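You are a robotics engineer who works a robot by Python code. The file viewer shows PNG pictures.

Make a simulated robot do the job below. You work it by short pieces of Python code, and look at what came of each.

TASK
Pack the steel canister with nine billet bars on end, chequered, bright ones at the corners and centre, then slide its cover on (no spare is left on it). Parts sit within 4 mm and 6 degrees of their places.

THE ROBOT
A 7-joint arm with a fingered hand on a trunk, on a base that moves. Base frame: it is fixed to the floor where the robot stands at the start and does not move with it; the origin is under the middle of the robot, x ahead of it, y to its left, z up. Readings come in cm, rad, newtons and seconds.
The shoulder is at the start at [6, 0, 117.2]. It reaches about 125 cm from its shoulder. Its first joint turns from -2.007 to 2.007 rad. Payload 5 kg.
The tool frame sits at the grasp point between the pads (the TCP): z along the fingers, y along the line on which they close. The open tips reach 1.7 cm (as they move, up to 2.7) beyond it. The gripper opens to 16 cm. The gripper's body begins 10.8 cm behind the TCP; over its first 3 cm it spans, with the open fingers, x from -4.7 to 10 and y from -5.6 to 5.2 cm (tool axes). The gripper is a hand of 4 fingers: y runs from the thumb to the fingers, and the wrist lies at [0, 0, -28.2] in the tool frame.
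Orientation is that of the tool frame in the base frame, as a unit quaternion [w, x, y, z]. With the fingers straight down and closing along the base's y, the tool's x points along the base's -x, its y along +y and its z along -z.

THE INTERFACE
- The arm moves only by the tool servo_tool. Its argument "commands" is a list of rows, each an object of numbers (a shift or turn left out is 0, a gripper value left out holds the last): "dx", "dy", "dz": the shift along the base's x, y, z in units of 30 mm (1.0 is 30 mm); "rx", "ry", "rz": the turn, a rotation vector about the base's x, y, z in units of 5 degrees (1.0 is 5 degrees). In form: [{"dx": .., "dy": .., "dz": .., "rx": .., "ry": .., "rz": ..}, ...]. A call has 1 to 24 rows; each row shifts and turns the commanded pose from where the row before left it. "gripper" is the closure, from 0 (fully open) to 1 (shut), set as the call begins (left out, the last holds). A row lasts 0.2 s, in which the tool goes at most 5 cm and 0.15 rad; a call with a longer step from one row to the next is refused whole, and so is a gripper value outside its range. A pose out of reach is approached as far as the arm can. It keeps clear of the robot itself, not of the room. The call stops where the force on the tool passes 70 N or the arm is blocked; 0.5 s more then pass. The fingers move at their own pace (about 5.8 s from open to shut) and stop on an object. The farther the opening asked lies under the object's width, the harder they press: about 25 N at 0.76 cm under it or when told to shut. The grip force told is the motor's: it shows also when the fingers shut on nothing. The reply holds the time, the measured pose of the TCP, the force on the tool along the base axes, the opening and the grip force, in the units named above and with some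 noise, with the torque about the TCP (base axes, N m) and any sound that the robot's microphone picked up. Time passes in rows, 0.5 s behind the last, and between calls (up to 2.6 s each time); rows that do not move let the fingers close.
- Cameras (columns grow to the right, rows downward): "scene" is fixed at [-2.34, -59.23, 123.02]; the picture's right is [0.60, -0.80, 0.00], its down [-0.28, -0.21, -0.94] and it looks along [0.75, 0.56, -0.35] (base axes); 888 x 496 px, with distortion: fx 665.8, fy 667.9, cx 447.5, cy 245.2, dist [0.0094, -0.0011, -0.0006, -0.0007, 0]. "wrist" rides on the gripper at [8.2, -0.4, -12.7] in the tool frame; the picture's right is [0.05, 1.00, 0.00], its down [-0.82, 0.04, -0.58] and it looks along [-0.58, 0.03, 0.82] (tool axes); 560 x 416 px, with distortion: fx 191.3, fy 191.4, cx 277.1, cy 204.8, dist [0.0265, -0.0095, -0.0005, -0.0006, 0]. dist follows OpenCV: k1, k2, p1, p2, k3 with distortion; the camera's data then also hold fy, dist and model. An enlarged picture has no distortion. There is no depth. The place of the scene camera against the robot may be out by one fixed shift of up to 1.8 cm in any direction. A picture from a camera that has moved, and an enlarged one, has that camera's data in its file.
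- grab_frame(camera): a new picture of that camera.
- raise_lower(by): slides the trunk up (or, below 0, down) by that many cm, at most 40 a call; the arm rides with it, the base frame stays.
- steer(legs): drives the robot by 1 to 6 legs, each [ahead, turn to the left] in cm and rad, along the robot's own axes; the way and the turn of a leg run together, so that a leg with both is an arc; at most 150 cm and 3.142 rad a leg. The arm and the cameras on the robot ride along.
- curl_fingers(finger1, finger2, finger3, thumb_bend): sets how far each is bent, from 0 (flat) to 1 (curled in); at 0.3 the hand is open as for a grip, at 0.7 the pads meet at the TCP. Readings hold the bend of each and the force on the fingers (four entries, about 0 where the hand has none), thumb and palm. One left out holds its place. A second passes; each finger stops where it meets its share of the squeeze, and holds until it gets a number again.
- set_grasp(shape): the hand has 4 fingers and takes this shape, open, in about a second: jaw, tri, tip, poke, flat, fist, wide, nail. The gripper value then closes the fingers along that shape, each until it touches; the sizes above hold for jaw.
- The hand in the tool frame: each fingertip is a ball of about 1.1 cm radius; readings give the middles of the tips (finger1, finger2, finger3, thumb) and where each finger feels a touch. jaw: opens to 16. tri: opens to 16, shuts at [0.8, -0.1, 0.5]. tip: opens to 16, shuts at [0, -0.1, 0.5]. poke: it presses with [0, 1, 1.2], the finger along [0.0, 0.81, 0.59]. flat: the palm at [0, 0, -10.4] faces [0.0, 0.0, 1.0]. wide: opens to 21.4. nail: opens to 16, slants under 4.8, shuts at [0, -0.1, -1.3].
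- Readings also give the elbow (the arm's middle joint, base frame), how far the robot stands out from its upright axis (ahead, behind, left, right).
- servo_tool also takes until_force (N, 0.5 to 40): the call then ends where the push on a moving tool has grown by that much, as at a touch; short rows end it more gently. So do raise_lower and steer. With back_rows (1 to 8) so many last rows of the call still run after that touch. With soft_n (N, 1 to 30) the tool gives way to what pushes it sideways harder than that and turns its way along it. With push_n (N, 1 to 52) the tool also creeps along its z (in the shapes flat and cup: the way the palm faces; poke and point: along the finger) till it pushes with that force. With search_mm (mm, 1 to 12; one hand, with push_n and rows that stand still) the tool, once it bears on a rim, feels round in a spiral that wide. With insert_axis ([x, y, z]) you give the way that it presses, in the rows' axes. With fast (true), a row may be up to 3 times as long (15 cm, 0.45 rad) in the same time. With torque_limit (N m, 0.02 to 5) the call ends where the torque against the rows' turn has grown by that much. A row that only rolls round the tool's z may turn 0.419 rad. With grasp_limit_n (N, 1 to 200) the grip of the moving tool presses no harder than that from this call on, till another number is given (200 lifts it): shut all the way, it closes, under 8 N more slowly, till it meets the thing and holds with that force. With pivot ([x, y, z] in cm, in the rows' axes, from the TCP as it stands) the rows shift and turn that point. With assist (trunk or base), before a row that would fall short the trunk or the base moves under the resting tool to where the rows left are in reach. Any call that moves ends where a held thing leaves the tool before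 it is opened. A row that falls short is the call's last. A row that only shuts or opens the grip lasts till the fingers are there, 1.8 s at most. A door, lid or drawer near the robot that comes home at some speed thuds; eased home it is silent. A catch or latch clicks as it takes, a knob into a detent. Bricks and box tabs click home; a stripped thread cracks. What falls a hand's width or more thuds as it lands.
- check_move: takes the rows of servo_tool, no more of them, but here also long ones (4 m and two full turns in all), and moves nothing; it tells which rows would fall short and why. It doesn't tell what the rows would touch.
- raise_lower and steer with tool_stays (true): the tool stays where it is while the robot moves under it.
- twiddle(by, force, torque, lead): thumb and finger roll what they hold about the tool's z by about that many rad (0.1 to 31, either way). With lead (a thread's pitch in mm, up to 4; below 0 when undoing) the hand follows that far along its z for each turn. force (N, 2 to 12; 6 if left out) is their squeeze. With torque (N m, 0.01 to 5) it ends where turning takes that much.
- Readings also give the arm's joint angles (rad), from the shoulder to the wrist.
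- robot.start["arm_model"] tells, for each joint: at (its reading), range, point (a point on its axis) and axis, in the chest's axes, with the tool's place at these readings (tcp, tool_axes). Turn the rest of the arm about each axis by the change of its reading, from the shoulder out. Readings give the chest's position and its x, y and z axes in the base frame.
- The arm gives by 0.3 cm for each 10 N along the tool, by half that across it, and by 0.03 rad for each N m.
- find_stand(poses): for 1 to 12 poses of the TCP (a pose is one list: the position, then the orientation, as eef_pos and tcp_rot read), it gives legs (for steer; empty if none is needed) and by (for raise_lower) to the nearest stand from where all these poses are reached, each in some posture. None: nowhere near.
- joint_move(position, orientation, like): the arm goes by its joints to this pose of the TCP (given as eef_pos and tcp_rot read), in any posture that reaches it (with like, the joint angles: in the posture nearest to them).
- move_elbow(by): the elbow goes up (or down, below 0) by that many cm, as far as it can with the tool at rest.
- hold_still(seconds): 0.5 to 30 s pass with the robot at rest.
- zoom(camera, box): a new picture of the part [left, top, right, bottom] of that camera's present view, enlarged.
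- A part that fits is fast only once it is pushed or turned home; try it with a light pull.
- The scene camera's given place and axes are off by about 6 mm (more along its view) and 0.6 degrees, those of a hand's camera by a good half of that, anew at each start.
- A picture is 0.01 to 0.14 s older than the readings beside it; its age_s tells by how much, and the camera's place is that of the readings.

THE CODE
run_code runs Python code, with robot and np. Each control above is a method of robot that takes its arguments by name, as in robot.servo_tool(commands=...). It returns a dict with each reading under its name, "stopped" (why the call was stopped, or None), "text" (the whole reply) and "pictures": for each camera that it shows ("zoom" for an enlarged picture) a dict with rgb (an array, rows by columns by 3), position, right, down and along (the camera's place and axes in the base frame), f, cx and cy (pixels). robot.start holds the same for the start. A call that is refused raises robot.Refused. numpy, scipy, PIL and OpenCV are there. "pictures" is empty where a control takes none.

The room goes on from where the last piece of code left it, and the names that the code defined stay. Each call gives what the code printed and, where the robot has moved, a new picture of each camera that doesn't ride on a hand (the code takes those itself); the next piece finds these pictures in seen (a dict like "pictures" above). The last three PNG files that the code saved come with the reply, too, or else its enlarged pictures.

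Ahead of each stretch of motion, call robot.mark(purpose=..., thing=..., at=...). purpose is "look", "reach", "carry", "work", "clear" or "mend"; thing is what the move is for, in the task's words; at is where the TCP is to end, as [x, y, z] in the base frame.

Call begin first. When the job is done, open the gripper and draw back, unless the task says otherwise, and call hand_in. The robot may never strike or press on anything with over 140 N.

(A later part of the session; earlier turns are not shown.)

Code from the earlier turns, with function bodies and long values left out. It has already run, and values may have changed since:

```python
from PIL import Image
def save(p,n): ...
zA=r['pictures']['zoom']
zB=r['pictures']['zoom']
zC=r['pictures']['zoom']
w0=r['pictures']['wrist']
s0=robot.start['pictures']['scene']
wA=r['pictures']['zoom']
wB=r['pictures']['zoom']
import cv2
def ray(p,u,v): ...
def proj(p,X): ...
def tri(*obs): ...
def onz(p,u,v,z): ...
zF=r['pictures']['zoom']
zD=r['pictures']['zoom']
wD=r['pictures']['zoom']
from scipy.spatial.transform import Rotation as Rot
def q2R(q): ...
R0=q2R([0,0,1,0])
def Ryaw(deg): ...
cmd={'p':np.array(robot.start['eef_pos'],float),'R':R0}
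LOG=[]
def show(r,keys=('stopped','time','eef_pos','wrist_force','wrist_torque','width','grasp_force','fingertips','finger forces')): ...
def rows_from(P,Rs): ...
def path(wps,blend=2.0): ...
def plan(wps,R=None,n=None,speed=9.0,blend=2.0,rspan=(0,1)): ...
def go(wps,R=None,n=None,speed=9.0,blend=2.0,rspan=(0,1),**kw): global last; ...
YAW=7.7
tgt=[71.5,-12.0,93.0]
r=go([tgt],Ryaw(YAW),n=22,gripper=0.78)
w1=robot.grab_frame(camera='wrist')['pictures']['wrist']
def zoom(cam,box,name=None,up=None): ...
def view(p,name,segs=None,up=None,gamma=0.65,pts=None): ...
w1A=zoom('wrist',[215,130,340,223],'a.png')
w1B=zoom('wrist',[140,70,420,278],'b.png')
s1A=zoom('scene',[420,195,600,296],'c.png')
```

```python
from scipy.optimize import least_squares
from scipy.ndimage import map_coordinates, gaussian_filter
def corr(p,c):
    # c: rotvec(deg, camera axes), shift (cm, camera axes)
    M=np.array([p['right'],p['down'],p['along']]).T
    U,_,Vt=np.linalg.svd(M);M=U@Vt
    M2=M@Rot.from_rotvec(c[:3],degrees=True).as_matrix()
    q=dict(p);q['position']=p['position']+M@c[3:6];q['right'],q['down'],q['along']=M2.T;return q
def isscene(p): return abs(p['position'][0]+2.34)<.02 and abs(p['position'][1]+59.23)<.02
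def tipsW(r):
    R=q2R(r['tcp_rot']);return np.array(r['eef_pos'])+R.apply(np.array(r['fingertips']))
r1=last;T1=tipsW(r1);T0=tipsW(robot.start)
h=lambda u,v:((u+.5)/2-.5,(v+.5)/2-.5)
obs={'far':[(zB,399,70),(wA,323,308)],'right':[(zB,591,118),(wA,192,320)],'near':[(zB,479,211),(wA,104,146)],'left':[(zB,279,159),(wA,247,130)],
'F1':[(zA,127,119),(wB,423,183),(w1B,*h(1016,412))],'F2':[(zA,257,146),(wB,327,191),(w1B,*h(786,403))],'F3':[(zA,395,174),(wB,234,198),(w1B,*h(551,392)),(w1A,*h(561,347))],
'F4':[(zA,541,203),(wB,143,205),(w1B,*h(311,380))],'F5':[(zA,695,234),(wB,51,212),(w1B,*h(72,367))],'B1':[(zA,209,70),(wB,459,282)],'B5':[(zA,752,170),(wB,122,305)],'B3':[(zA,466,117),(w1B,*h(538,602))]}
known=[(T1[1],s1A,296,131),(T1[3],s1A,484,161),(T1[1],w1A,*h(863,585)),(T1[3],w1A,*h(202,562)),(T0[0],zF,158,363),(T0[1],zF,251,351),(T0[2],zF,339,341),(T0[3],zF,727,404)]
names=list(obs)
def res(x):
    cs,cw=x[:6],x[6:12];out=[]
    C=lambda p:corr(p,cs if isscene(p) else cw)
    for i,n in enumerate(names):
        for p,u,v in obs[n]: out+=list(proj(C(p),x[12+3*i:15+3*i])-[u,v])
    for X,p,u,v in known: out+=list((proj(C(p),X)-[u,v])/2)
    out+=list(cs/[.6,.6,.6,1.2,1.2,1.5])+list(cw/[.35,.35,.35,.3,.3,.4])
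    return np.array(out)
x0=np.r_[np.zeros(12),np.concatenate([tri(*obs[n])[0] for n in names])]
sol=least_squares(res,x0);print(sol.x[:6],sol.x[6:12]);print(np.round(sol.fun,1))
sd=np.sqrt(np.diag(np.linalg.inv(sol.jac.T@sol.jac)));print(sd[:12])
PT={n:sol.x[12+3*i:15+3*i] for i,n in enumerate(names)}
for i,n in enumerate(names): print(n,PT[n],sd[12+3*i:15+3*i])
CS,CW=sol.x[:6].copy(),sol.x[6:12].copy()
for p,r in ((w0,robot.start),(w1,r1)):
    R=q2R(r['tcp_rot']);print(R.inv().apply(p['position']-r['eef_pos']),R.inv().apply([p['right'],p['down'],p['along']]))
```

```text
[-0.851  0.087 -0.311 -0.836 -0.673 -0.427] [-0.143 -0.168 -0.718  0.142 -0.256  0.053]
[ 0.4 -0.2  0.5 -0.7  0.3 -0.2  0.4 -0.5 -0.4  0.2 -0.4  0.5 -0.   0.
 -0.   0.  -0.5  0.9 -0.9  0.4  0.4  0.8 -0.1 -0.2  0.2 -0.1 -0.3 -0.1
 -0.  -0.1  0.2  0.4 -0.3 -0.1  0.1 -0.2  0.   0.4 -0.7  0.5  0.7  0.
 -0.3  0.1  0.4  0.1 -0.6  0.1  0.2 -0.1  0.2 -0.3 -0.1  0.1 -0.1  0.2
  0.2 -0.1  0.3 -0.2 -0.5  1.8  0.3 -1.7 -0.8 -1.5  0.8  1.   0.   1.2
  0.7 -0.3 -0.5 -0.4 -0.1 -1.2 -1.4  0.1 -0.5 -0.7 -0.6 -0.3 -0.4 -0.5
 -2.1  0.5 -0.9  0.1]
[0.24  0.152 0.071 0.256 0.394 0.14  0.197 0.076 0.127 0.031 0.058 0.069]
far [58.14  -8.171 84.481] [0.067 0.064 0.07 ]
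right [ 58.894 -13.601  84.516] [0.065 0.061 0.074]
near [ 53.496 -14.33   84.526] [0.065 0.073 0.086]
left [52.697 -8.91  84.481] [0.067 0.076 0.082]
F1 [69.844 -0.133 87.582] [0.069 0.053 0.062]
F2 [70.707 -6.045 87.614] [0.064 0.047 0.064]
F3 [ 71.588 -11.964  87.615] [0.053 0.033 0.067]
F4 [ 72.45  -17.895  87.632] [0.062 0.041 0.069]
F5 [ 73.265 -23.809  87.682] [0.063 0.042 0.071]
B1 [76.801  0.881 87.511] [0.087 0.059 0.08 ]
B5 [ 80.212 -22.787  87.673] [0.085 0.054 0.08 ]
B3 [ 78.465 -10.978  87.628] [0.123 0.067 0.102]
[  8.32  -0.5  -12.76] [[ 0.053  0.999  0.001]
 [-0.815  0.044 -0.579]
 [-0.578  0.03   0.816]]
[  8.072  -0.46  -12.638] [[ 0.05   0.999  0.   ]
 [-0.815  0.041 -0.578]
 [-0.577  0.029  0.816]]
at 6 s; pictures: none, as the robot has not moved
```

```python
def barmesh(w,L,ch):
    # origin: middle of top face, z up
    a=w/2;b=a-ch;sq=[(1,1),(-1,1),(-1,-1),(1,-1)]
    V=[(s*r,t*r,z) for r,z in ((b,0),(a,-ch),(a,-L+ch),(b,-L)) for s,t in sq]
    F=[[0,1,2,3],[15,14,13,12]]+[[4*k+i,4*k+4+i,4*k+4+(i+1)%4,4*k+(i+1)%4] for k in range(3) for i in range(4)]
    return np.array(V,float),F
def visedges(V,F,cam):
    E={};c=V.mean(0)
    for f in F:
        n=np.cross(V[f[1]]-V[f[0]],V[f[2]]-V[f[1]]);n*=np.sign(n@(V[f[0]]-c));n/=np.linalg.norm(n)
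        d=cam-V[f].mean(0);fr=n@d/np.linalg.norm(d)
        for i in range(len(f)): E.setdefault(tuple(sorted((f[i],f[i-1]))),[]).append(fr)
    out=[]
    for (i,j),fr in E.items():
        if fr[0]*fr[1]<0 or (min(fr)>0.08 and 4<=i<8 and j==i+4): out.append((i,j))
    return out
def caps(r):
    R=q2R(r['tcp_rot']);p=np.array(r['eef_pos']);T=np.array(r['fingertips']);C=[]
    for t,s,rad in ((T[1],1,1.25),(T[3],-1,1.45)):
        k=t+[0,s*1.9,-2.1];e=t+[0,s*4.3,-5.5]
        C+=[(t,k,rad),(k,e,rad+.6),(e,np.array([0,s*3.5,-12.]),rad+.7)]
    for t in (T[0],T[2]): C.append((t,np.array([t[0],4,-11.]),2.0))
    return [(p+R.apply(a),p+R.apply(b),rad) for a,b,rad in C]
def occluded(X,cam,boxes,cps):
    D=cam-X;occ=np.zeros(len(X),bool)
    for c,R,hs in boxes:
        o=R.inv().apply(X-c);d=R.inv().apply(D)+1e-12
        t1=(-hs-o)/d;t2=(hs-o)/d
        lo=np.minimum(t1,t2).max(1);hi=np.maximum(t1,t2).min(1)
        occ|=(hi>lo)&(hi>1e-3)&(lo<1)
    L=np.linalg.norm(D,axis=1);Dn=D/L[:,None]
    for a,b,rad in cps:
        for t in np.linspace(0,1,12):
            q=a+(b-a)*t-X;s=np.clip((q*Dn).sum(1),0,L)
            occ|=np.linalg.norm(q-Dn*s[:,None],axis=1)<rad
    return occ
def gimg(p):
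    if '_g' not in p: p['_g']=gaussian_filter(255*(p['rgb']/255.)**.65,(.7,.7,0))
    return p['_g']
def findedge(p,U,N,k,thr=2.0):
    g=gimg(p);ts=np.arange(-k-1,k+1.01,.25);Tn=np.c_[-N[:,1],N[:,0]];prof=0
    for o in (-2,-1,0,1,2):
        Q=U[:,None,:]+N[:,None,:]*ts[None,:,None]+o*Tn[:,None,:]
        prof=prof+np.stack([map_coordinates(g[...,c],[Q[...,1],Q[...,0]],order=1,mode='nearest') for c in range(3)],-1)/5
    gr=np.linalg.norm(prof[:,4:]-prof[:,:-4],axis=-1)/3**.5;tt=ts[2:-2]
    i=gr.argmax(1);ok=(i>1)&(i<len(tt)-2)&(gr.max(1)>thr)
    wt=np.clip(gr-.6*gr.max(1,keepdims=True),0,None)*(abs(tt[None]-tt[i][:,None])<=1.25)
    t=(wt*tt).sum(1)/(wt.sum(1)+1e-9)
    H,W=g.shape[:2];ok&=(U[:,0]>k+3)&(U[:,0]<W-k-4)&(U[:,1]>k+3)&(U[:,1]<H-k-4)
    return U+N*t[:,None],ok
def match(p,pc,V,E,boxes,cps,k,step=6):
    I=[];J=[];T=[];N=[]
    for i,j in E:
        if min((V[[i,j]]-pc['position'])@pc['along'])<1: continue
        a,b=proj(pc,V[[i,j]]);l=np.linalg.norm(b-a)
        if l<9: continue
        n=int(np.clip(l/step,2,25));m=3.5/l
        for t in np.linspace(m,1-m,n): I.append(i);J.append(j);T.append(t);N.append([-(b-a)[1]/l,(b-a)[0]/l])
    if not I: return None
    I,J,T,N=map(np.array,(I,J,T,N));X=V[I]*(1-T[:,None])+V[J]*T[:,None]
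    U,ok=findedge(p,proj(pc,X),N,k);ok&=~occluded(X,pc['position'],boxes,cps)
    if ok.sum()==0: return None
    return I[ok],J[ok],T[ok],N[ok],U[ok]
def mres(pc,V,m):
    I,J,T,N,U=m;return ((proj(pc,V[I]*(1-T[:,None])+V[J]*T[:,None])-U)*N).sum(1)
Rz=lambda d:Rot.from_euler('z',d,degrees=True)
BN=['F1','F2','F3','F4','F5','B1','B2','B3','B4','B5']
PT['B2']=(PT['B1']+PT['B3'])/2;PT['B4']=(PT['B5']+PT['B3'])/2
w1C=zoom('wrist',[140,110,265,203]);w1D=zoom('wrist',[300,115,425,208]);s1B=zoom('scene',[475,235,623,318])
views=[(zA,-1,None),(zB,-1,None),(zD,-1,None),(s1A,-1,r1),(s1B,-1,r1),(wA,0,robot.start),(wB,0,robot.start),(wD,0,robot.start),(w1A,1,r1),(w1B,1,r1),(w1C,1,r1),(w1D,1,r1)]
def canV(x,y,yaw,z,W,H=3.5):
    a=W/2;return Rz(yaw).apply([(s*a,t*a,zz) for zz in (0,-H) for s,t in [(1,1),(-1,1),(-1,-1),(1,-1)]])+[x,y,z]
BOXF=[[0,1,2,3],[7,6,5,4]]+[[i,4+i,4+(i+1)%4,(i+1)%4] for i in range(4)]
def canE(V,cam): return [(i,j) for i,j in visedges(V,BOXF,cam) if i<4]
def unpack(x):
    cs,cw,d0=x[:6],x[6:12],x[12:18];zt,w,ch=x[18:21];Vb,F=barmesh(w,4.9,ch)
    Vs=[Rz(x[28+3*i]).apply(Vb)+[x[26+3*i],x[27+3*i],zt] for i in range(10)]+[canV(*x[21:26])]
    return cs,cw,d0,Vs,F
def camof(p,k,cs,cw,d0): return corr(p,cs) if k<0 else corr(p,cw+(d0 if k==0 else 0))
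cc=np.mean([PT[n] for n in ('far','right','near','left')],0)
x=np.r_[CS,CW,np.zeros(6),87.62,1.6,.12,cc[0],cc[1],8.0,84.5,5.48,np.concatenate([[PT[n][0],PT[n][1],8.2] for n in BN])]
for k in (4,3,2):
    cs,cw,d0,Vs,F=unpack(x);M=[]
    bx=[(Vs[i].mean(0),Rz(x[28+3*i]),np.array([.85,.85,2.5])) for i in range(10)]
    for vi,(p,kk,r) in enumerate(views):
        pc=camof(p,kk,cs,cw,d0);cp=caps(r) if r else []
        for i,V in enumerate(Vs):
            E=[e for e in visedges(V,F,pc['position']) if e[0]<8] if i<10 else canE(V,pc['position'])
            m=match(p,pc,V,E,bx[:i]+bx[i+1:],cp,k)
            if m: M.append((vi,i,m))
    def res(x):
        cs,cw,d0,Vs,F=unpack(x);pcs=[camof(p,kk,cs,cw,d0) for p,kk,r in views]
        out=[mres(pcs[vi],Vs[i],m) for vi,i,m in M]
        out+=[(proj(corr(p,cs if isscene(p) else cw),X)-[u,v])/4 for X,p,u,v in known]
        out+=[.5*cs/[.6,.6,.6,1.2,1.2,1.5],.5*cw/[.35,.35,.35,.3,.3,.4],.5*d0/[.2,.2,.2,.2,.2,.2]]
        return np.concatenate(out)
    sol=least_squares(res,x,loss='soft_l1',f_scale=.5);x=sol.x;print(k,len(sol.fun),np.median(abs(sol.fun)))
print('cs',x[:6],'cw',x[6:12],'d0',x[12:18]);print('zt,w,ch',x[18:21],'can',x[21:26]);print(x[26:].reshape(10,3));print(np.round(4*sol.fun[-34:-18],1))
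X0=x.copy();cs,cw,d0,Vs,F=unpack(x)
for (p,kk),n in zip(((w1A,1),(s1A,-1),(zB,-1)),'abc'):
    pc=camof(p,kk,cs,cw,d0);view(pc,n+'.png',segs=[(V[i],V[j]) for V in Vs[:10] for i,j in visedges(V,F,pc['position'])]+[(Vs[10][i],Vs[10][j]) for i,j in canE(Vs[10],pc['position'])],pts=list(T1))
```

```text
4 3640 0.19822315461037845
3 3625 0.19821472705537996
2 3620 0.19452776550186568
cs [-0.437 -0.202 -0.266 -0.34   0.062 -0.14 ] cw [-0.068  0.1   -0.663  0.076 -0.245  0.124] d0 [ 0.306  0.257  0.203 -0.404  0.277 -0.101]
zt,w,ch [87.602  1.57   0.116] can [ 55.839 -11.289   8.706  84.361   5.501]
[[ 69.826  -0.155   8.786]
 [ 70.692  -6.063   8.733]
 [ 71.561 -11.964   8.4  ]
 [ 72.437 -17.87    8.3  ]
 [ 73.305 -23.778   9.039]
 [ 76.743   0.887   8.425]
 [ 77.601  -5.025   7.957]
 [ 78.462 -10.944   8.53 ]
 [ 79.317 -16.857   9.205]
 [ 80.206 -22.755   8.559]]
[-1.2  1.3  0.6 -6.7 -1.4 -2.8  0.3  2.4 -0.   2.8  1.7  0.4 -0.4  0.7
 -2.8 -5.7]
at 6 s; pictures: a.png, b.png, c.png
```

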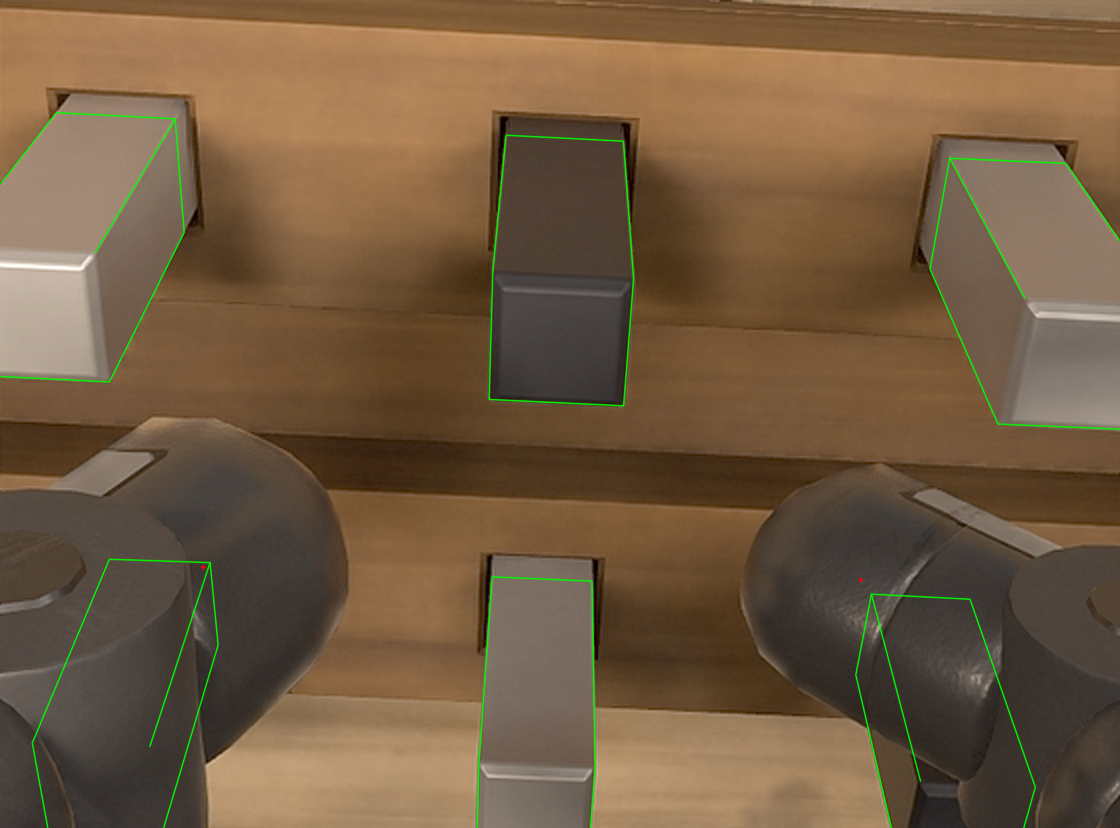

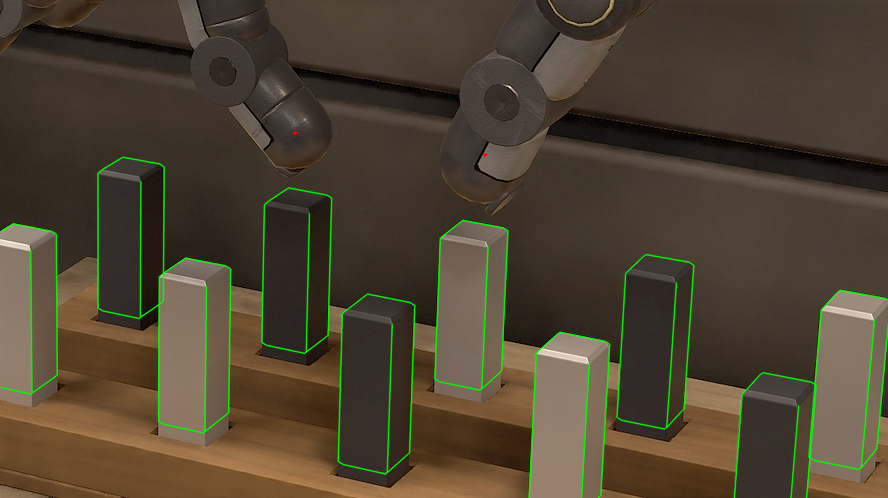

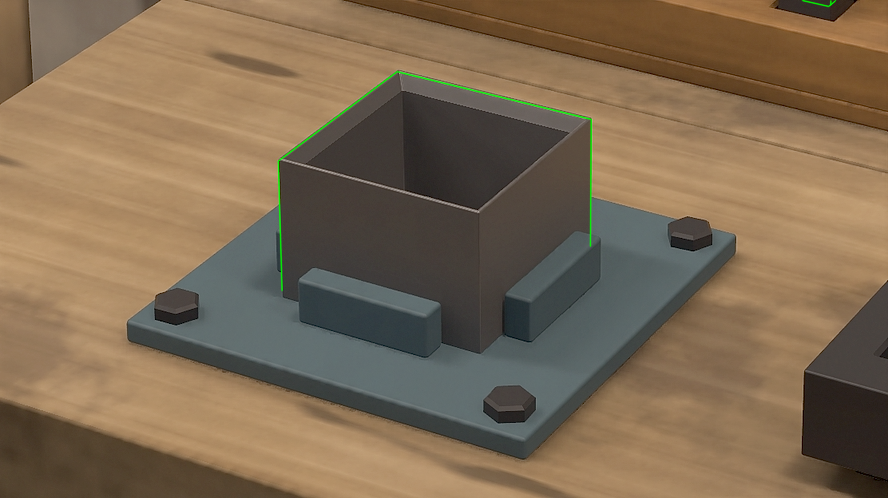

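```python
CS=X0[:6].copy();CW=X0[6:12].copy();ZT,BW,CH=X0[18:21];CAN=X0[21:26].copy()
RACK={n:X0[26+3*i:29+3*i].copy() for i,n in enumerate(BN)}
pc=corr(w1,CW);Rr=q2R(r1['tcp_rot'])
TCp=Rr.inv().apply(pc['position']-r1['eef_pos']);TCM=Rr.inv().apply([pc['right'],pc['down'],pc['along']]);print(TCp,TCM)
def camat(p,pos=np.zeros(3),R=Rot.identity()):
    gimg(p);q=dict(p);q['position']=pos+R.apply(TCp);q['right'],q['down'],q['along']=R.apply(TCM);return q
print('gap in tool frame',onz(camat(w1A),*h(349,572),0.36),onz(camat(w1A),*h(741,592),0.66))
tgt=cmd['p']+[0.02,0.06,-5.62]
robot.mark(purpose='reach',thing='dark billet bar',at=list(map(float,tgt)))
r=go([tgt],Ryaw(8.4),n=7,gripper=0.84);show(r)
r=robot.servo_tool(commands=[{}],gripper=1.0,grasp_limit_n=8);last=r;print(r['text'])
w2=zoom('wrist',[215,130,340,223],'a.png');s2=zoom('scene',[425,222,573,305],'b.png')
print(q2R(r['tcp_rot']).inv().apply(w2['position']-r['eef_pos']))
```

```text
[  8.204  -0.391 -12.395] [[ 0.061  0.998  0.005]
 [-0.814  0.053 -0.579]
 [-0.578  0.031  0.816]]
gap in tool frame [ 0.056 -1.797  0.36 ] [-0.121  1.727  0.66 ]
{'stopped': None, 'time': 7.6, 'eef_pos': [71.62, -12.14, 87.43], 'wrist_force': [0.0, -0.2, -0.2], 'wrist_torque': [0.0, 0.0, -0.04], 'width': 2.54, 'grasp_force': 0.1, 'fingertips': [[2.95, 12.46, -1.49], [0.06, 2.23, 0.54], [-2.93, 12.5, -1.53], [0.03, -2.59, 0.43]], 'finger forces': [0.1, 0.0, 0.0, 0.0, 0.0, 0.0]}
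 rot vs down (deg): [-0.229  0.229  8.147]  cmd [ 71.52 -11.94  87.38] [0.  0.  8.4]
time: 9.1
eef_pos: [71.61, -12.11, 87.45]
tcp_rot: [-0.002, -0.071, 0.997, -0.002]
wrist_force: [0.5, -0.4, -0.2]
mean force: [-0.13, 0.1, 0.06]
wrist_torque: [0.0, 0.03, 0.0]
width: 1.18
grasp_force: 8.3
shape: tip
bend: [0.14, 0.68, 0.14, 0.66]
finger forces: [0.1, 6.9, 0.1, 0.0, 6.6, 0.1]
fingertips: [[2.96, 11.05, -0.4], [0.03, 1.49, 0.67], [-3.11, 10.95, -0.37], [0.04, -1.93, 0.41]]
touch: [-, [0.02, 0.67, 0.69], -, [0.04, -0.98, 0.42]]
joint angles: [0.328, 0.752, 0.197, 1.794, -0.237, 0.62, -1.703]
elbow: [41.47, -10.93, 150.72]
joints allow a turn about the tool's z of: [5.76, -1.92]
trunk travel left (down, up): [-52.7, 46.3]
robot x, y, heading: [0.04, -0.29, -0.001]
stands out: [77.1, 31.0, 35.0, 35.0]
chest position: [0.1, -0.06, 117.21]
chest axes: [[1.0, 0.0, -0.0001], [0.0, 1.0, 0.0], [0.0001, 0.0, 1.0]]
[  8.326  -0.388 -12.573]
at 9 s; pictures: scene, a.png, b.png
```

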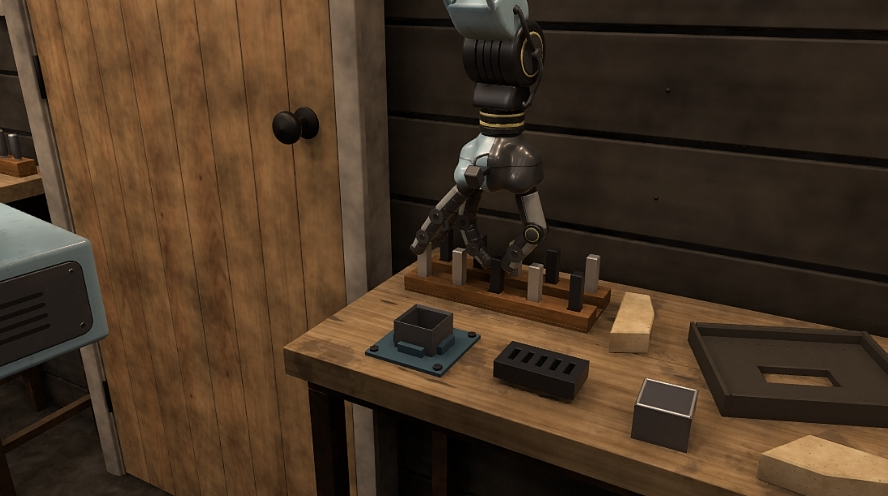

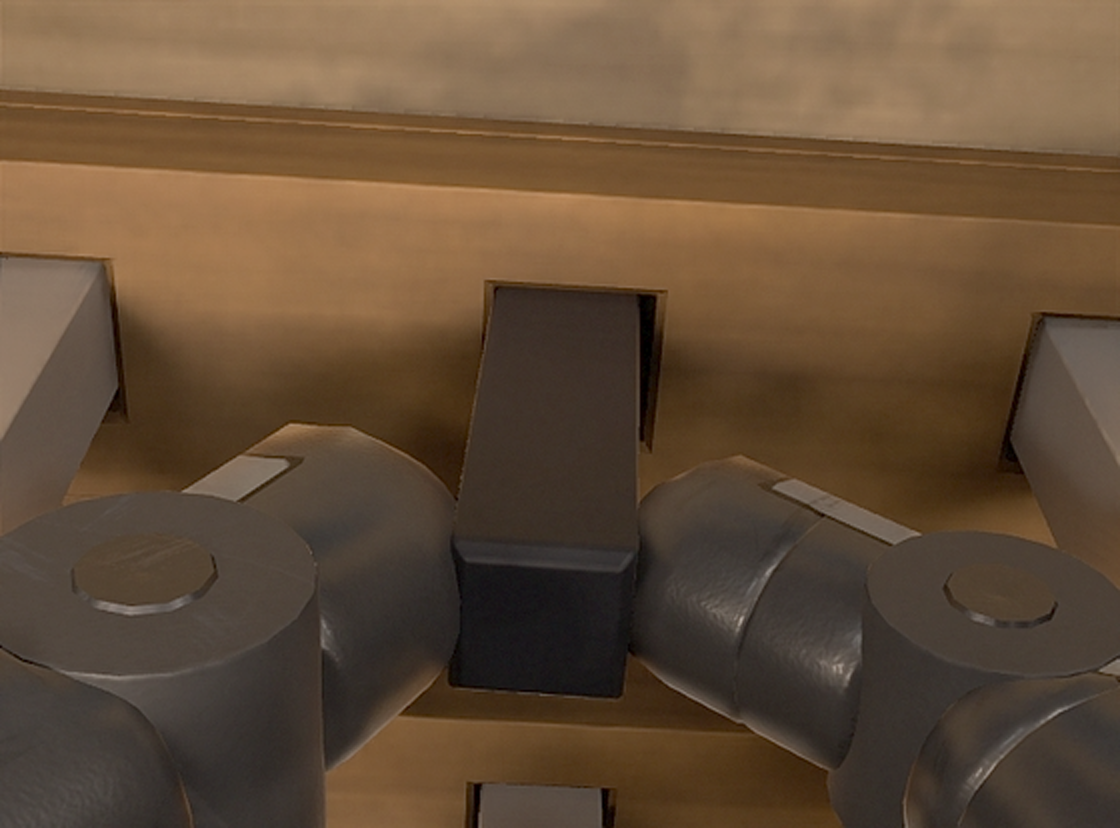

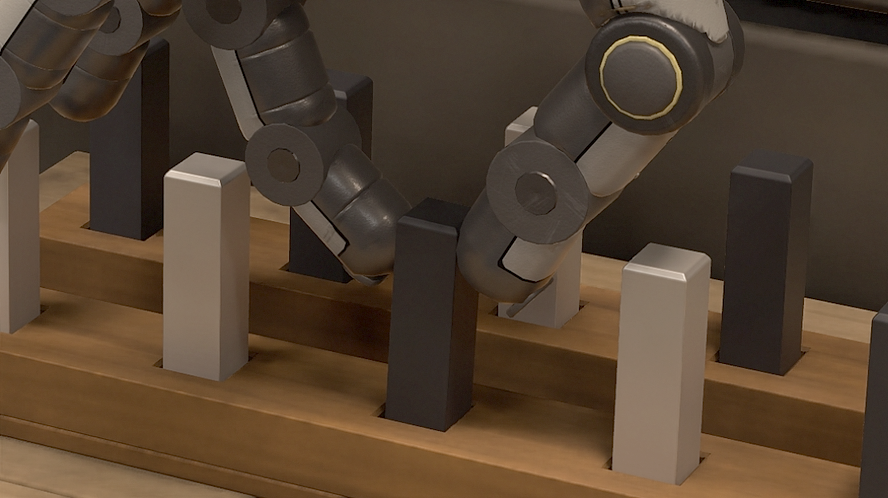

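```python
BL=7.2
def barV(x,L=None):
    V,F=barmesh(BW,L or BL,CH);return (Rot.from_rotvec([x[3],x[4],0],degrees=True)*Rz(x[5])).apply(V)+x[:3],F
def barbox(x,L=None,m=.06):
    L=L or BL;R=Rot.from_rotvec([x[3],x[4],0],degrees=True)*Rz(x[5]);return (x[:3]+R.apply([0,0,-L/2]),R,np.array([BW/2+m,BW/2+m,L/2+m]))
def toolR(t): return Rot.from_rotvec([t[3],t[4],0],degrees=True)*Ryaw(t[5])
def pose6(p,R):
    D=R*R0.inv();z=D.apply([0,0,1]);ax=np.cross([0,0,1],z);rv=np.degrees(ax*np.arcsin(np.linalg.norm(ax)+1e-12)/(np.linalg.norm(ax)+1e-12))
    return np.r_[p,rv[:2],(Rot.from_rotvec(rv,degrees=True).inv()*D).as_rotvec(degrees=True)[2]]
def read6(r): return pose6(np.array(r['eef_pos'],float),q2R(r['tcp_rot']))
def cam6(p,t): return corr(p,CS) if isscene(p) else camat(p,t[:3],toolR(t))
def rack6(n): return np.r_[RACK[n][:2],ZT,0,0,RACK[n][2]]
inrack=list(BN)
def fit_rack(pics,r,held=None,ks=(10,6,3,2)):
    t0=read6(r);x=np.r_[t0,rack6(held or 'F1')];b0=x[6:].copy();cp=caps(r)
    for p in pics: gimg(p)
    def objs(x): return {n:(x[6:] if n==held else rack6(n)) for n in inrack}
    for k in ks:
        O=objs(x);M=[]
        for vi,p in enumerate(pics):
            pc=cam6(p,x[:6])
            for n,b in O.items():
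                if isscene(p) and n!=held: continue
                V,F=barV(b,4.9);m=match(p,pc,V,[e for e in visedges(V,F,pc['position']) if e[0]<8],[barbox(bb) for nn,bb in O.items() if nn!=n],cp,k)
                if m: M.append((vi,n,m))
        def res(x):
            O={n:barV(b,4.9)[0] for n,b in objs(x).items()};pcs=[cam6(p,x[:6]) for p in pics]
            return np.concatenate([mres(pcs[vi],O[n],m) for vi,n,m in M]+[(x[:6]-t0)/[.3,.3,.3,.3,.3,.3],(x[6:]-b0)/[2,2,.3,10,10,10]])
        sol=least_squares(res,x,loss='soft_l1',f_scale=.5);x=sol.x
    print('n',len(sol.fun),'med',np.median(abs(sol.fun)).round(2),'read',t0,'\n seen',x[:6],'diff',x[:6]-t0)
    return x[:6],x[6:]
def inhand(t,b):
    R=Rot.from_rotvec([t[3],t[4],0],degrees=True)*Rz(t[5]);Rb=Rot.from_rotvec([b[3],b[4],0],degrees=True)*Rz(b[5])
    return R.inv().apply(b[:3]-t[:3]),R.inv()*Rb
w2B=zoom('wrist',[140,70,420,278])
t,b=fit_rack([w2,w2B,s2],last,'F3');print('bar',b);o,Rb=inhand(t,b);print(o,Rb.as_rotvec(degrees=True))
print(w2['position'],w2B['position'])
def segs_of(bs,cam):
    out=[]
    for b in bs:
        V,F=barV(b);out+=[(V[i],V[j]) for i,j in visedges(V,F,cam)]
    return out
for p,n in ((w2,'a.png'),(s2,'b.png')):
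    pc=cam6(p,t);view(pc,n,segs=segs_of([b,rack6('F2'),rack6('F4')],pc['position']),pts=list(t[:3]+toolR(t).apply(last['fingertips'])))
```

```text
n 292 med 0.24 read [ 71.61  -12.11   87.45   -0.245   0.212   8.147] 
 seen [ 71.502 -12.137  87.439  -0.216  -0.101   8.284] diff [-0.108 -0.027 -0.011  0.029 -0.313  0.138]
bar [ 71.576 -12.241  87.619   1.688   0.512   8.463]
[ 0.058 -0.115  0.179] [1.973 0.328 0.178]
[ 63.47 -13.62 100.06] [ 63.47 -13.62 100.06]
at 9 s; pictures: a.png, b.png
```

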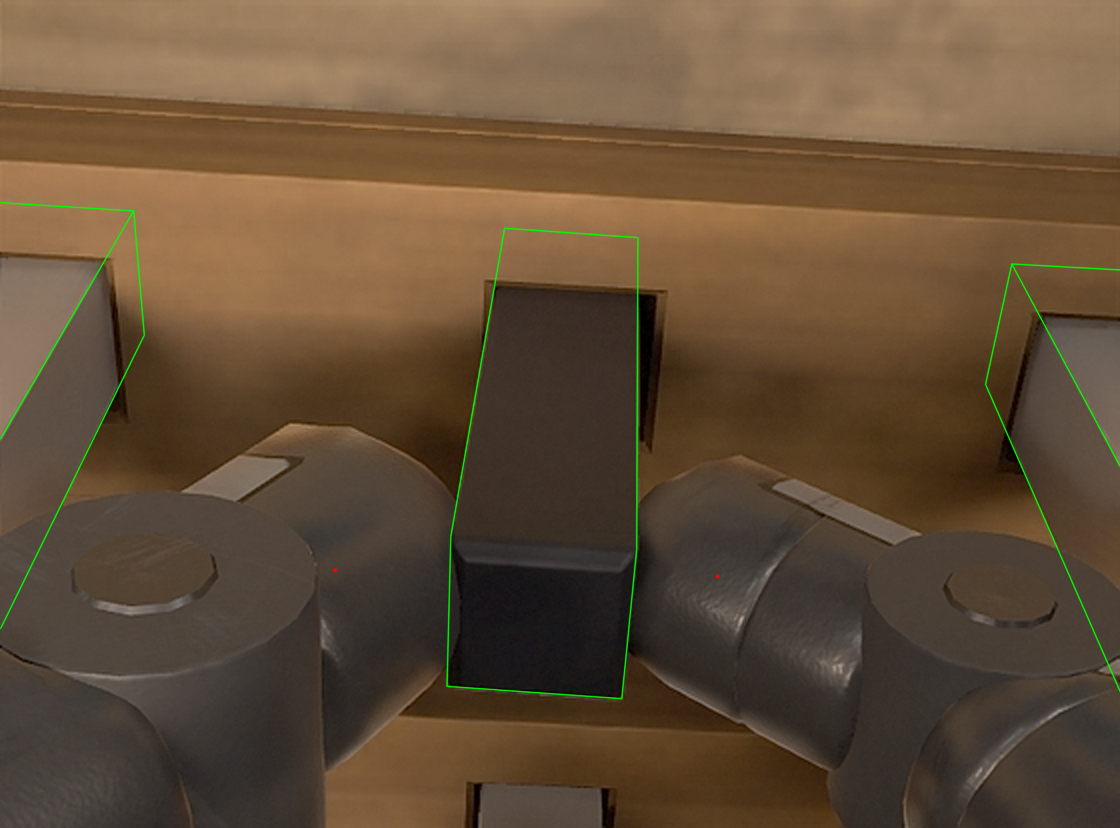

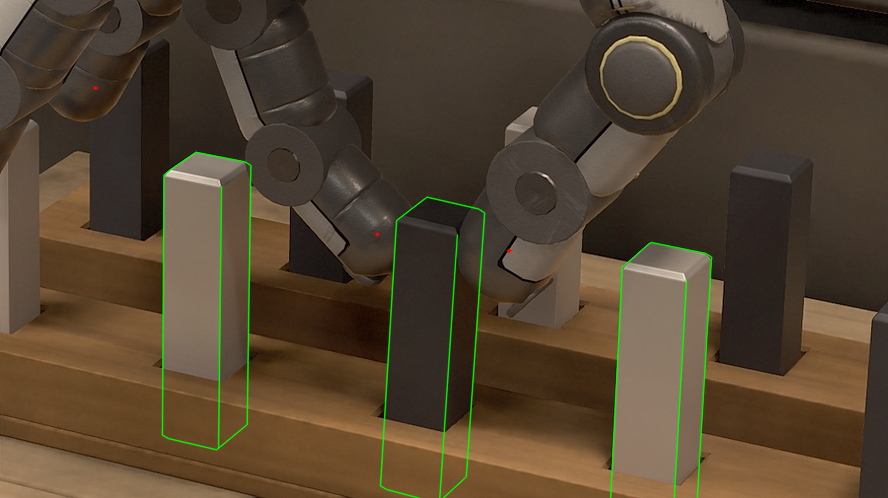

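```python
PITCH=1.66
def cell(i,j,z=0): return np.r_[CAN[:2],z]+Rz(CAN[2]).apply([i*PITCH,j*PITCH,0])
def toolfor(top,yaw,o,Rb):
    R=Rz(yaw)*Rb.inv();return np.array(top)-R.apply(o),R*R0
p,R=toolfor(cell(1,0,92.8),CAN[2],o,Rb)
robot.mark(purpose='carry',thing='dark billet bar',at=list(map(float,cell(1,0,88))))
r=go([cmd['p']+[0,0,6.0],p],R,n=16,blend=3,rspan=(.25,1));show(r);inrack.remove('F3')
def zat(cam,X,wd,name=None,t=None):
    base=corr(s0,CS) if cam=='scene' else cam6(w1,read6(last))
    u,v=proj(base,X);H,W=base['rgb'].shape[:2];hh=wd*H/W
    l=np.clip(u-wd/2,0,W-wd);tp=np.clip(v-hh/2,0,H-hh)
    return zoom(cam,[l,tp,l+wd,tp+hh],name)
w3=zat('wrist',cell(0.3,0,87.5),150,'a.png');s3=zat('scene',cell(0,0,87.5),210,'b.png')
```

```text
{'stopped': None, 'time': 12.7, 'eef_pos': [57.34, -10.86, 92.61], 'wrist_force': [0.8, 0.0, -1.1], 'wrist_torque': [0.0, 0.01, -0.01], 'width': 1.18, 'grasp_force': 7.8, 'fingertips': [[2.98, 9.78, 0.41], [-0.05, 1.59, 0.62], [-3.05, 9.76, 0.36], [0.04, -1.93, 0.41]], 'finger forces': [0.0, 7.0, 0.0, 0.0, 6.9, 0.0]}
 rot vs down (deg): [-2.065 -0.574  8.717]  cmd [ 57.407 -10.939  92.616] [-1.944 -0.478  8.527]
at 13 s; pictures: scene, a.png, b.png
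```

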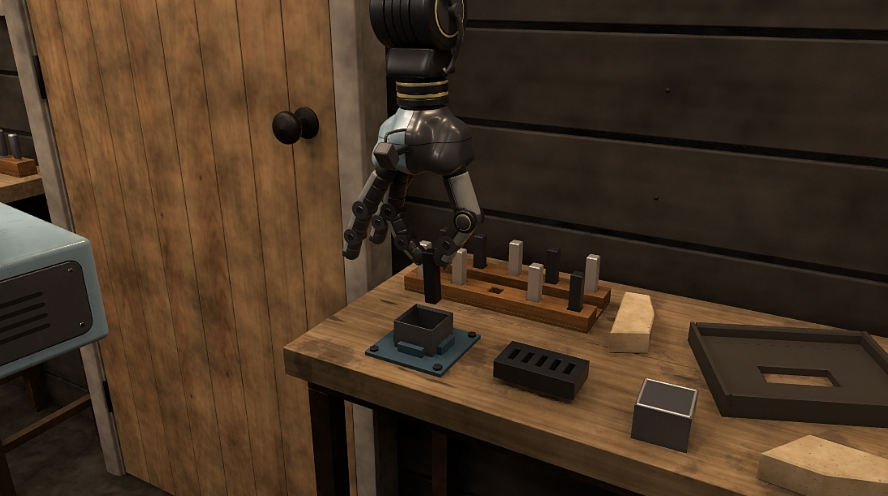

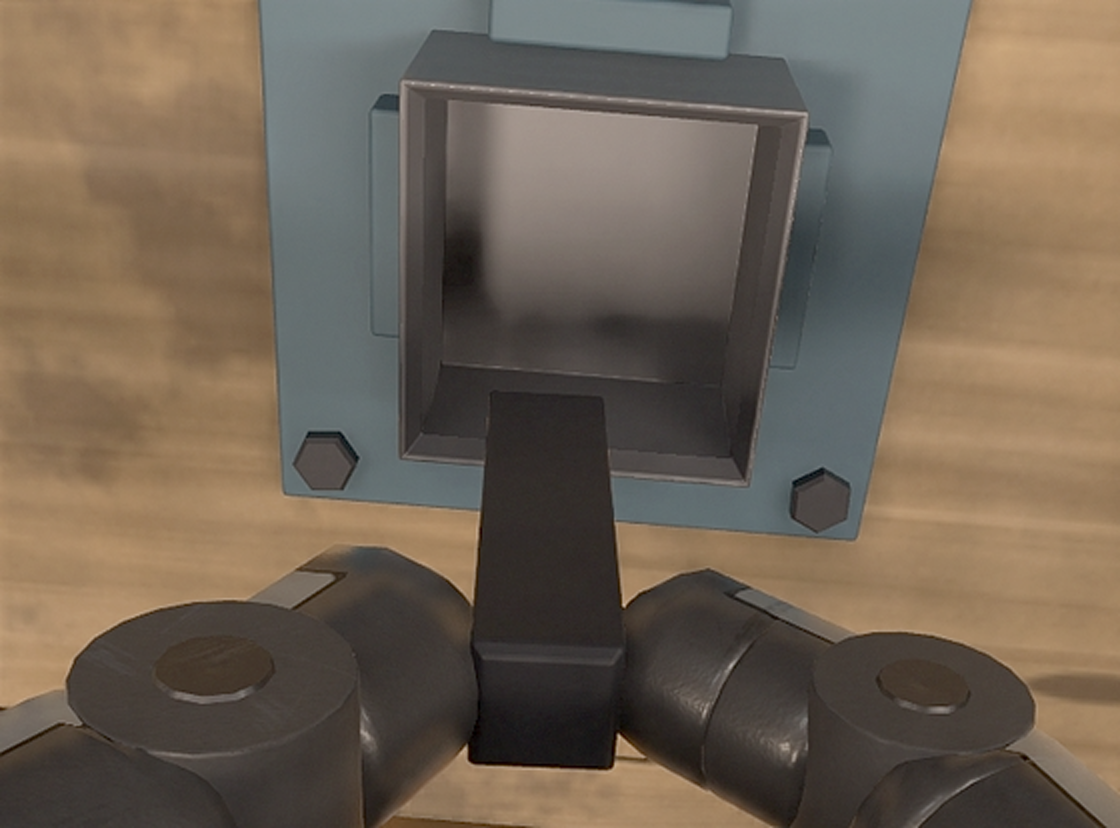

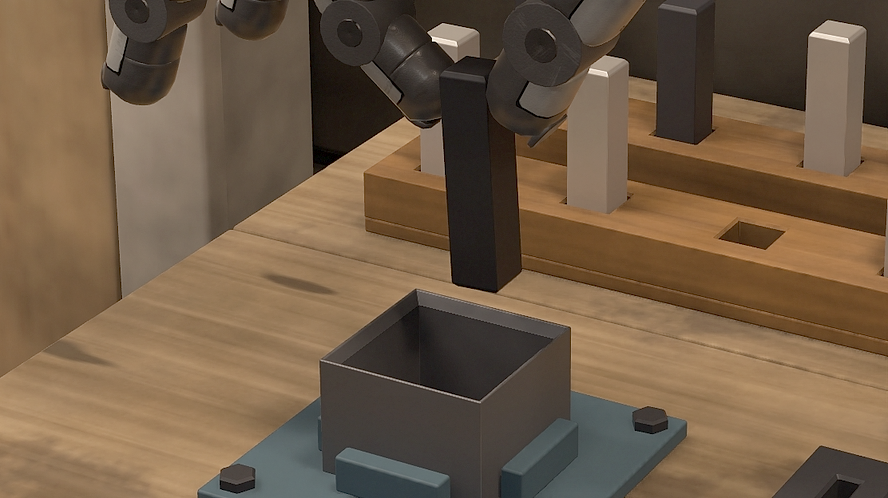

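```python
SQ=[(1,1),(-1,1),(-1,-1),(1,-1)]
def canV2(c,inn):
    x,y,yaw,z,W=c;Wi,hc,dep=inn
    return Rz(yaw).apply([(s*a/2,t*a/2,zz) for a,zz in ((W,0),(W,-3.4),(Wi,-hc),(Wi,-dep)) for s,t in SQ])+[x,y,z]
def canboxes(c,Wi):
    x,y,yaw,z,W=c;R=Rz(yaw);B=[]
    for s,t in ((1,0),(-1,0),(0,1),(0,-1)):
        B.append((np.array([x,y,z-1.95])+R.apply([s*(W/2-.03),t*(W/2-.03),0]),R,np.array([.06 if s else W/2+.03,.06 if t else W/2+.03,2.0])))
    return B
INNE=[(8+i,8+(i+1)%4) for i in range(4)]+[(12+i,12+(i+1)%4) for i in range(4)]+[(8+i,12+i) for i in range(4)]
w3B=zat('wrist',cell(0,0,84),100);w3C=zoom('wrist',[230,140,323,209]);s3B=zat('scene',cell(1,0,89),148)
t0=read6(last);cp=caps(last)
# start from hand-picked points
def res(x):
    t=x[:6];Vc=canV2(CAN,x[13:16]);V,F=barV(x[6:12],x[12]);pw=cam6(w3,t);ps=cam6(s3,t)
    L=[(pw,Vc[2],h(399,79)),(pw,Vc[1],h(808,112)),(pw,Vc[0],h(751,487)),(pw,Vc[3],h(399,459)),(pw,Vc[8],h(729,457)),(pw,Vc[11],h(421,432)),(pw,Vc[12],h(721,386)),(pw,Vc[15],h(441,364)),(ps,Vc[8],(419,305)),
       (pw,V[6],h(471,642)),(pw,V[5],h(625,647)),(pw,V[10],h(488,393)),(pw,V[9],h(604,398)),(pw,V[7],h(468,765)),(ps,V[10],(497,290)),(ps,V[9],(452,281)),(ps,V[11],(522,271)),(ps,V[5],(439,76))]
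    return np.concatenate([proj(p,X)-u for p,X,u in L]+[(t-t0)/.3])
sol=least_squares(res,np.r_[t0,cell(1,0,92.8),0,0,8.7,7,5,.4,3.4]);print(sol.x,sol.fun.round(1))
x=np.r_[sol.x,CAN,BW];pics=[w3,w3B,w3C,s3,s3B,zB];BW0=BW
for k in (3,2,2):
    M=[];Vc=canV2(x[16:21],x[13:16]);V,F=barV(x[6:12],x[12])
    for vi,p in enumerate(pics):
        pc=cam6(p,x[:6]);bb=[barbox(x[6:12],x[12])] if p is not zB else []
        m=match(p,pc,Vc,canE(Vc[:8],pc['position']),bb,cp,k)
        if m:M.append((vi,0,m))
        m=match(p,pc,Vc,INNE,bb+canboxes(x[16:21],x[13]),cp,k)
        if m:M.append((vi,0,m))
        if p is not zB:
            m=match(p,pc,V,visedges(V,F,pc['position']),[],cp,k)
            if m:M.append((vi,1,m))
    def res(x):
        global BW
        BW=x[21];O=[canV2(x[16:21],x[13:16]),barV(x[6:12],x[12])[0]];pcs=[cam6(p,x[:6]) for p in pics]
        return np.concatenate([mres(pcs[vi],O[n],m) for vi,n,m in M]+[(x[:6]-t0)/.2,(x[16:21]-CAN)/[.1,.1,.3,.1,.05]])
    sol=least_squares(res,x,loss='soft_l1',f_scale=.5);x=sol.x;BW=x[21]
print(len(sol.fun),np.median(abs(sol.fun)));print('tool',x[:6],x[:6]-t0,'\nbar',x[6:13],'\ninner',x[13:16],'can',x[16:21],CAN,'BW',BW)
t=x[:6];b=x[6:12];o,Rb=inhand(t,b);print(o,Rb.as_rotvec(degrees=True));X1=x.copy();BL=x[12]
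for p,n in ((w3,'a.png'),(s3,'b.png')):
    pc=cam6(p,t);view(pc,n,segs=segs_of([b],pc['position'])+[(Vc[i],Vc[j]) for i,j in INNE+canE(Vc[:8],pc['position'])])
```

```text
[ 57.347 -11.161  92.619  -2.004  -0.651   8.884  57.467 -11.182  92.744
  -2.872  -0.507   9.194   6.818   4.86    0.327   3.29 ] [ 0.2 -0.1  0.1 -0.6 -0.9 -0.4  0.   0.   0.6 -0.1  0.6  0.5 -0.4 -0.
  0.5  0.2 -1.1  0.2 -0.  -0.4  0.1  0.4  0.5 -0.1 -1.2  0.2 -0.1  0.2
 -0.1  0.2 -0.8  0.8 -0.1 -1.   0.1  0.2  0.  -1.   0.   0.   0.3  0.6]
1268 0.1875764196351544
tool [ 57.406 -11.143  92.626  -2.114  -0.465   8.763] [ 0.066 -0.283  0.016 -0.101  0.263  0.045] 
bar [ 57.467 -11.167  92.799  -2.766  -0.71    9.49    6.927] 
inner [4.913 0.379 3.406] can [ 55.867 -11.279   8.425  84.403   5.496] [ 55.839 -11.289   8.706  84.361   5.501] BW 1.568386372738486
[ 0.057 -0.04   0.171] [-0.682 -0.139  0.725]
at 13 s; pictures: a.png, b.png
```

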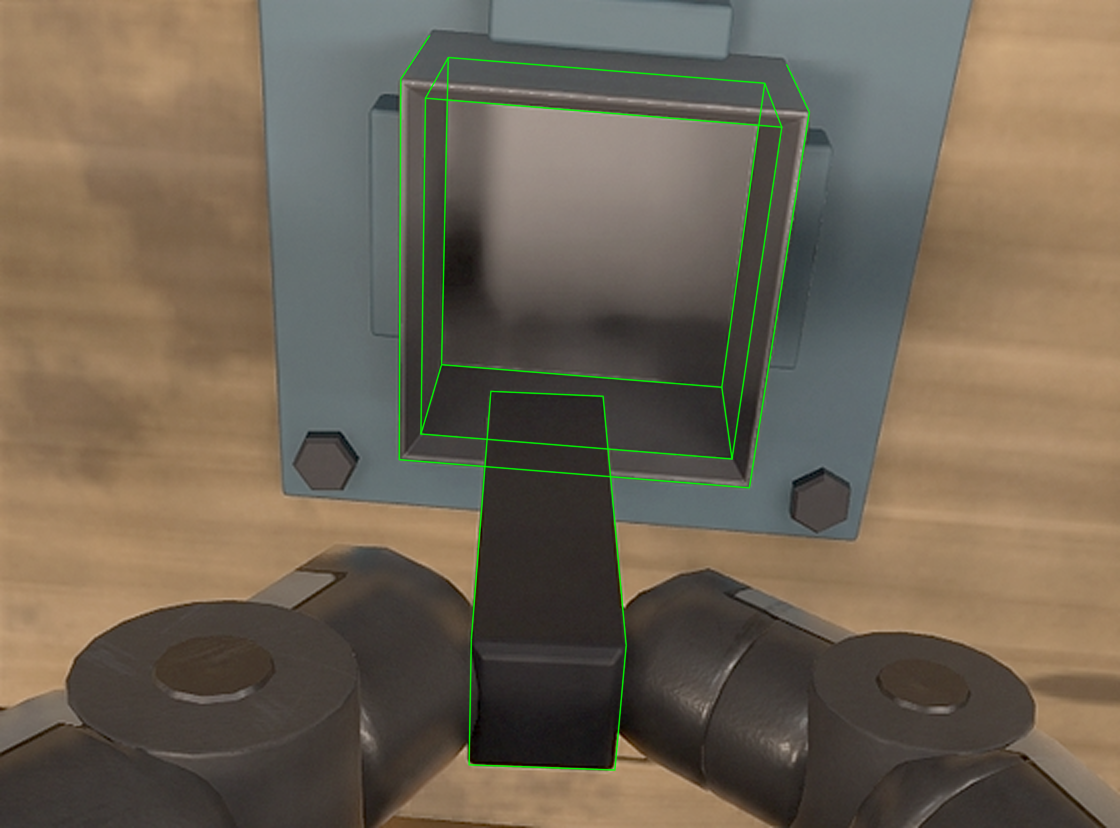

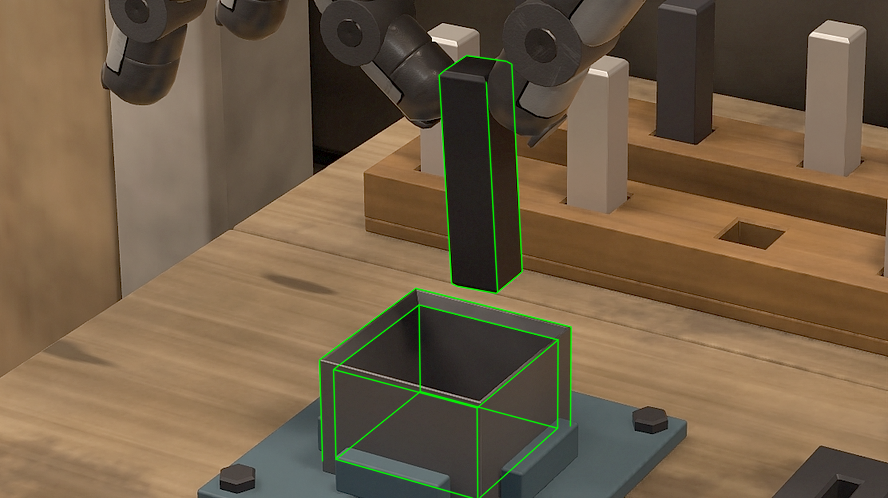

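```python
CAN=X1[16:21].copy();INN=X1[13:16].copy();PITCH=1.635;ZF=CAN[3]-INN[2];ZP=ZF+BL;print(ZF,ZP)
placed={}
def predbar(t,o,Rb):
    R=Rot.from_rotvec([t[3],t[4],0],degrees=True)*Rz(t[5]);return pose6(t[:3]+R.apply(o),R*Rb*R0)
def local(b):
    R=Rz(-CAN[2]);V,_=barV(b);c=np.r_[CAN[:2],ZF]
    return 'top %s bot %s tilt %s yaw %.1f'%(R.apply(b[:3]-c).round(2),R.apply(V[12:].mean(0)-c).round(2),R.apply([b[3],b[4],0])[:2].round(1),b[5]-CAN[2])
toff=t-read6(last)
def fit_can(held=True,ks=(9,6,4,2,2),draw=True,zc=None):
    global o,Rb,toff,t,b,pics
    r=last;tr=read6(r);t0=tr+toff;cp=caps(r);keys=list(placed)
    b0=predbar(t0,o,Rb);top=b0[:3] if held else cell(0,0,ZP)
    pics=[zat('wrist',(cell(-.5,0,84)+top)/2,150),zat('scene',(cell(0,0,82)+top)/2,190),zat('wrist',cell(0,0,85),105),zat('scene',cell(0,0,85.3),148)]
    if held: pics+=[zoom('wrist',[230,140,323,209]),zat('scene',top-[0,0,3],148)]
    for p in pics: gimg(p)
    x=np.r_[t0,b0,np.concatenate([placed[k] for k in keys]+[[]])];xi=x.copy();Vc=canV2(CAN,INN);cb=canboxes(CAN,INN[0])
    nb=len(keys)+1;act=list(range(0 if held else 1,nb))
    for k in ks:
        M=[];B=x[6:].reshape(-1,6);bx={n:barbox(B[n],m=.03) for n in act}
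        for vi,p in enumerate(pics):
            pc=cam6(p,x[:6])
            if not isscene(p):
                for E,ob in ((canE(Vc[:8],pc['position']),[]),)+(((INNE,cb),) if k<=3 else ()):
                    m=match(p,pc,Vc,E,list(bx.values())+ob,cp,k)
                    if m:M.append((vi,-1,m))
            for n in act:
                V,F=barV(B[n]);m=match(p,pc,V,visedges(V,F,pc['position']),[v for nn,v in bx.items() if nn!=n]+cb,cp,k if n==0 else min(k,4))
                if m and (n==0 or k<=6 or isscene(p)):M.append((vi,n,m))
        def res(x):
            O=[barV(bb)[0] for bb in x[6:].reshape(-1,6)]+[Vc];pcs=[cam6(p,x[:6]) for p in pics]
            return np.concatenate([mres(pcs[vi],O[n],m) for vi,n,m in M]+[(x[:6]-t0)/.15,(x[6:12]-predbar(x[:6],o,Rb))/[.05,.05,.05,1,1,1],(x[12:]-xi[12:])/np.tile([.1,.1,.05,.3,.3,1],nb-1)])
        sol=least_squares(res,x,loss='soft_l1',f_scale=.5,max_nfev=15);x=sol.x
    t=x[:6];toff=t-tr;print('n',len(sol.fun),'med %.2f'%np.median(abs(sol.fun)),'seen-read',toff.round(2),'seen-cmd',(t-pose6(cmd['p'],cmd['R'])).round(2))
    if held:
        b=x[6:12];o,Rb=inhand(t,b);print('held',local(b),'inhand',o.round(2),Rb.as_rotvec(degrees=True).round(1))
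    for i,k in enumerate(keys): placed[k]=x[12+6*i:18+6*i].copy();print(k,local(placed[k]))
    if draw:
        for p,n in zip(pics[:2],'ab'):
            pc=cam6(p,t);V=[barV(bb)[0] for bb in x[6:].reshape(-1,6)[act]]
            view(pc,n+'.png',pts=[v for W in V for v in W[4:8]]+list(Vc[:4])+(list(V[0][8:12]) if held else []))
def aim(top,yaw=None,tilt=(0,0)):
    # commanded pose that brings the held bar from where it was seen to this pose
    Rd=Rot.from_rotvec([tilt[0],tilt[1],0],degrees=True)*Rz(CAN[2] if yaw is None else yaw)*Rb.inv()
    pd=np.array(top)-Rd.apply(o)
    return cmd['p']+pd-t[:3],Rd*R0*toolR(t).inv()*cmd['R']
p,R=aim(cell(.95,0,ZP+.4))
r=go([np.r_[p[:2],cmd['p'][2]-1.0],p],R,n=10,blend=.5,rspan=(0,.3));show(r)
fit_can()
```

```text
80.9961445577868 87.9230285072954
{'stopped': None, 'time': 15.2, 'eef_pos': [57.4, -10.69, 88.19], 'wrist_force': [0.2, 0.2, -0.9], 'wrist_torque': [-0.02, 0.0, -0.01], 'width': 1.18, 'grasp_force': 8.1, 'fingertips': [[2.98, 9.78, 0.41], [-0.05, 1.59, 0.62], [-3.05, 9.76, 0.36], [0.04, -1.93, 0.41]], 'finger forces': [0.2, 7.0, 0.1, 0.0, 6.8, 0.0]}
 rot vs down (deg): [0.803 0.229 7.224]  cmd [ 57.342 -10.814  88.142] [0.869 0.018 7.46 ]
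n 834 med 0.29 seen-read [-0.06 -0.3   0.05 -0.05  0.14  0.15] seen-cmd [ 0.   -0.18  0.09 -0.13  0.35 -0.09]
held top [1.55 0.02 7.43] bot [1.5  0.01 0.51] tilt [-0.1  0.4] yaw -0.4 inhand [ 0.04 -0.04  0.19] [-0.9  0.   0.7]
at 15 s; pictures: scene, a.png, b.png
```

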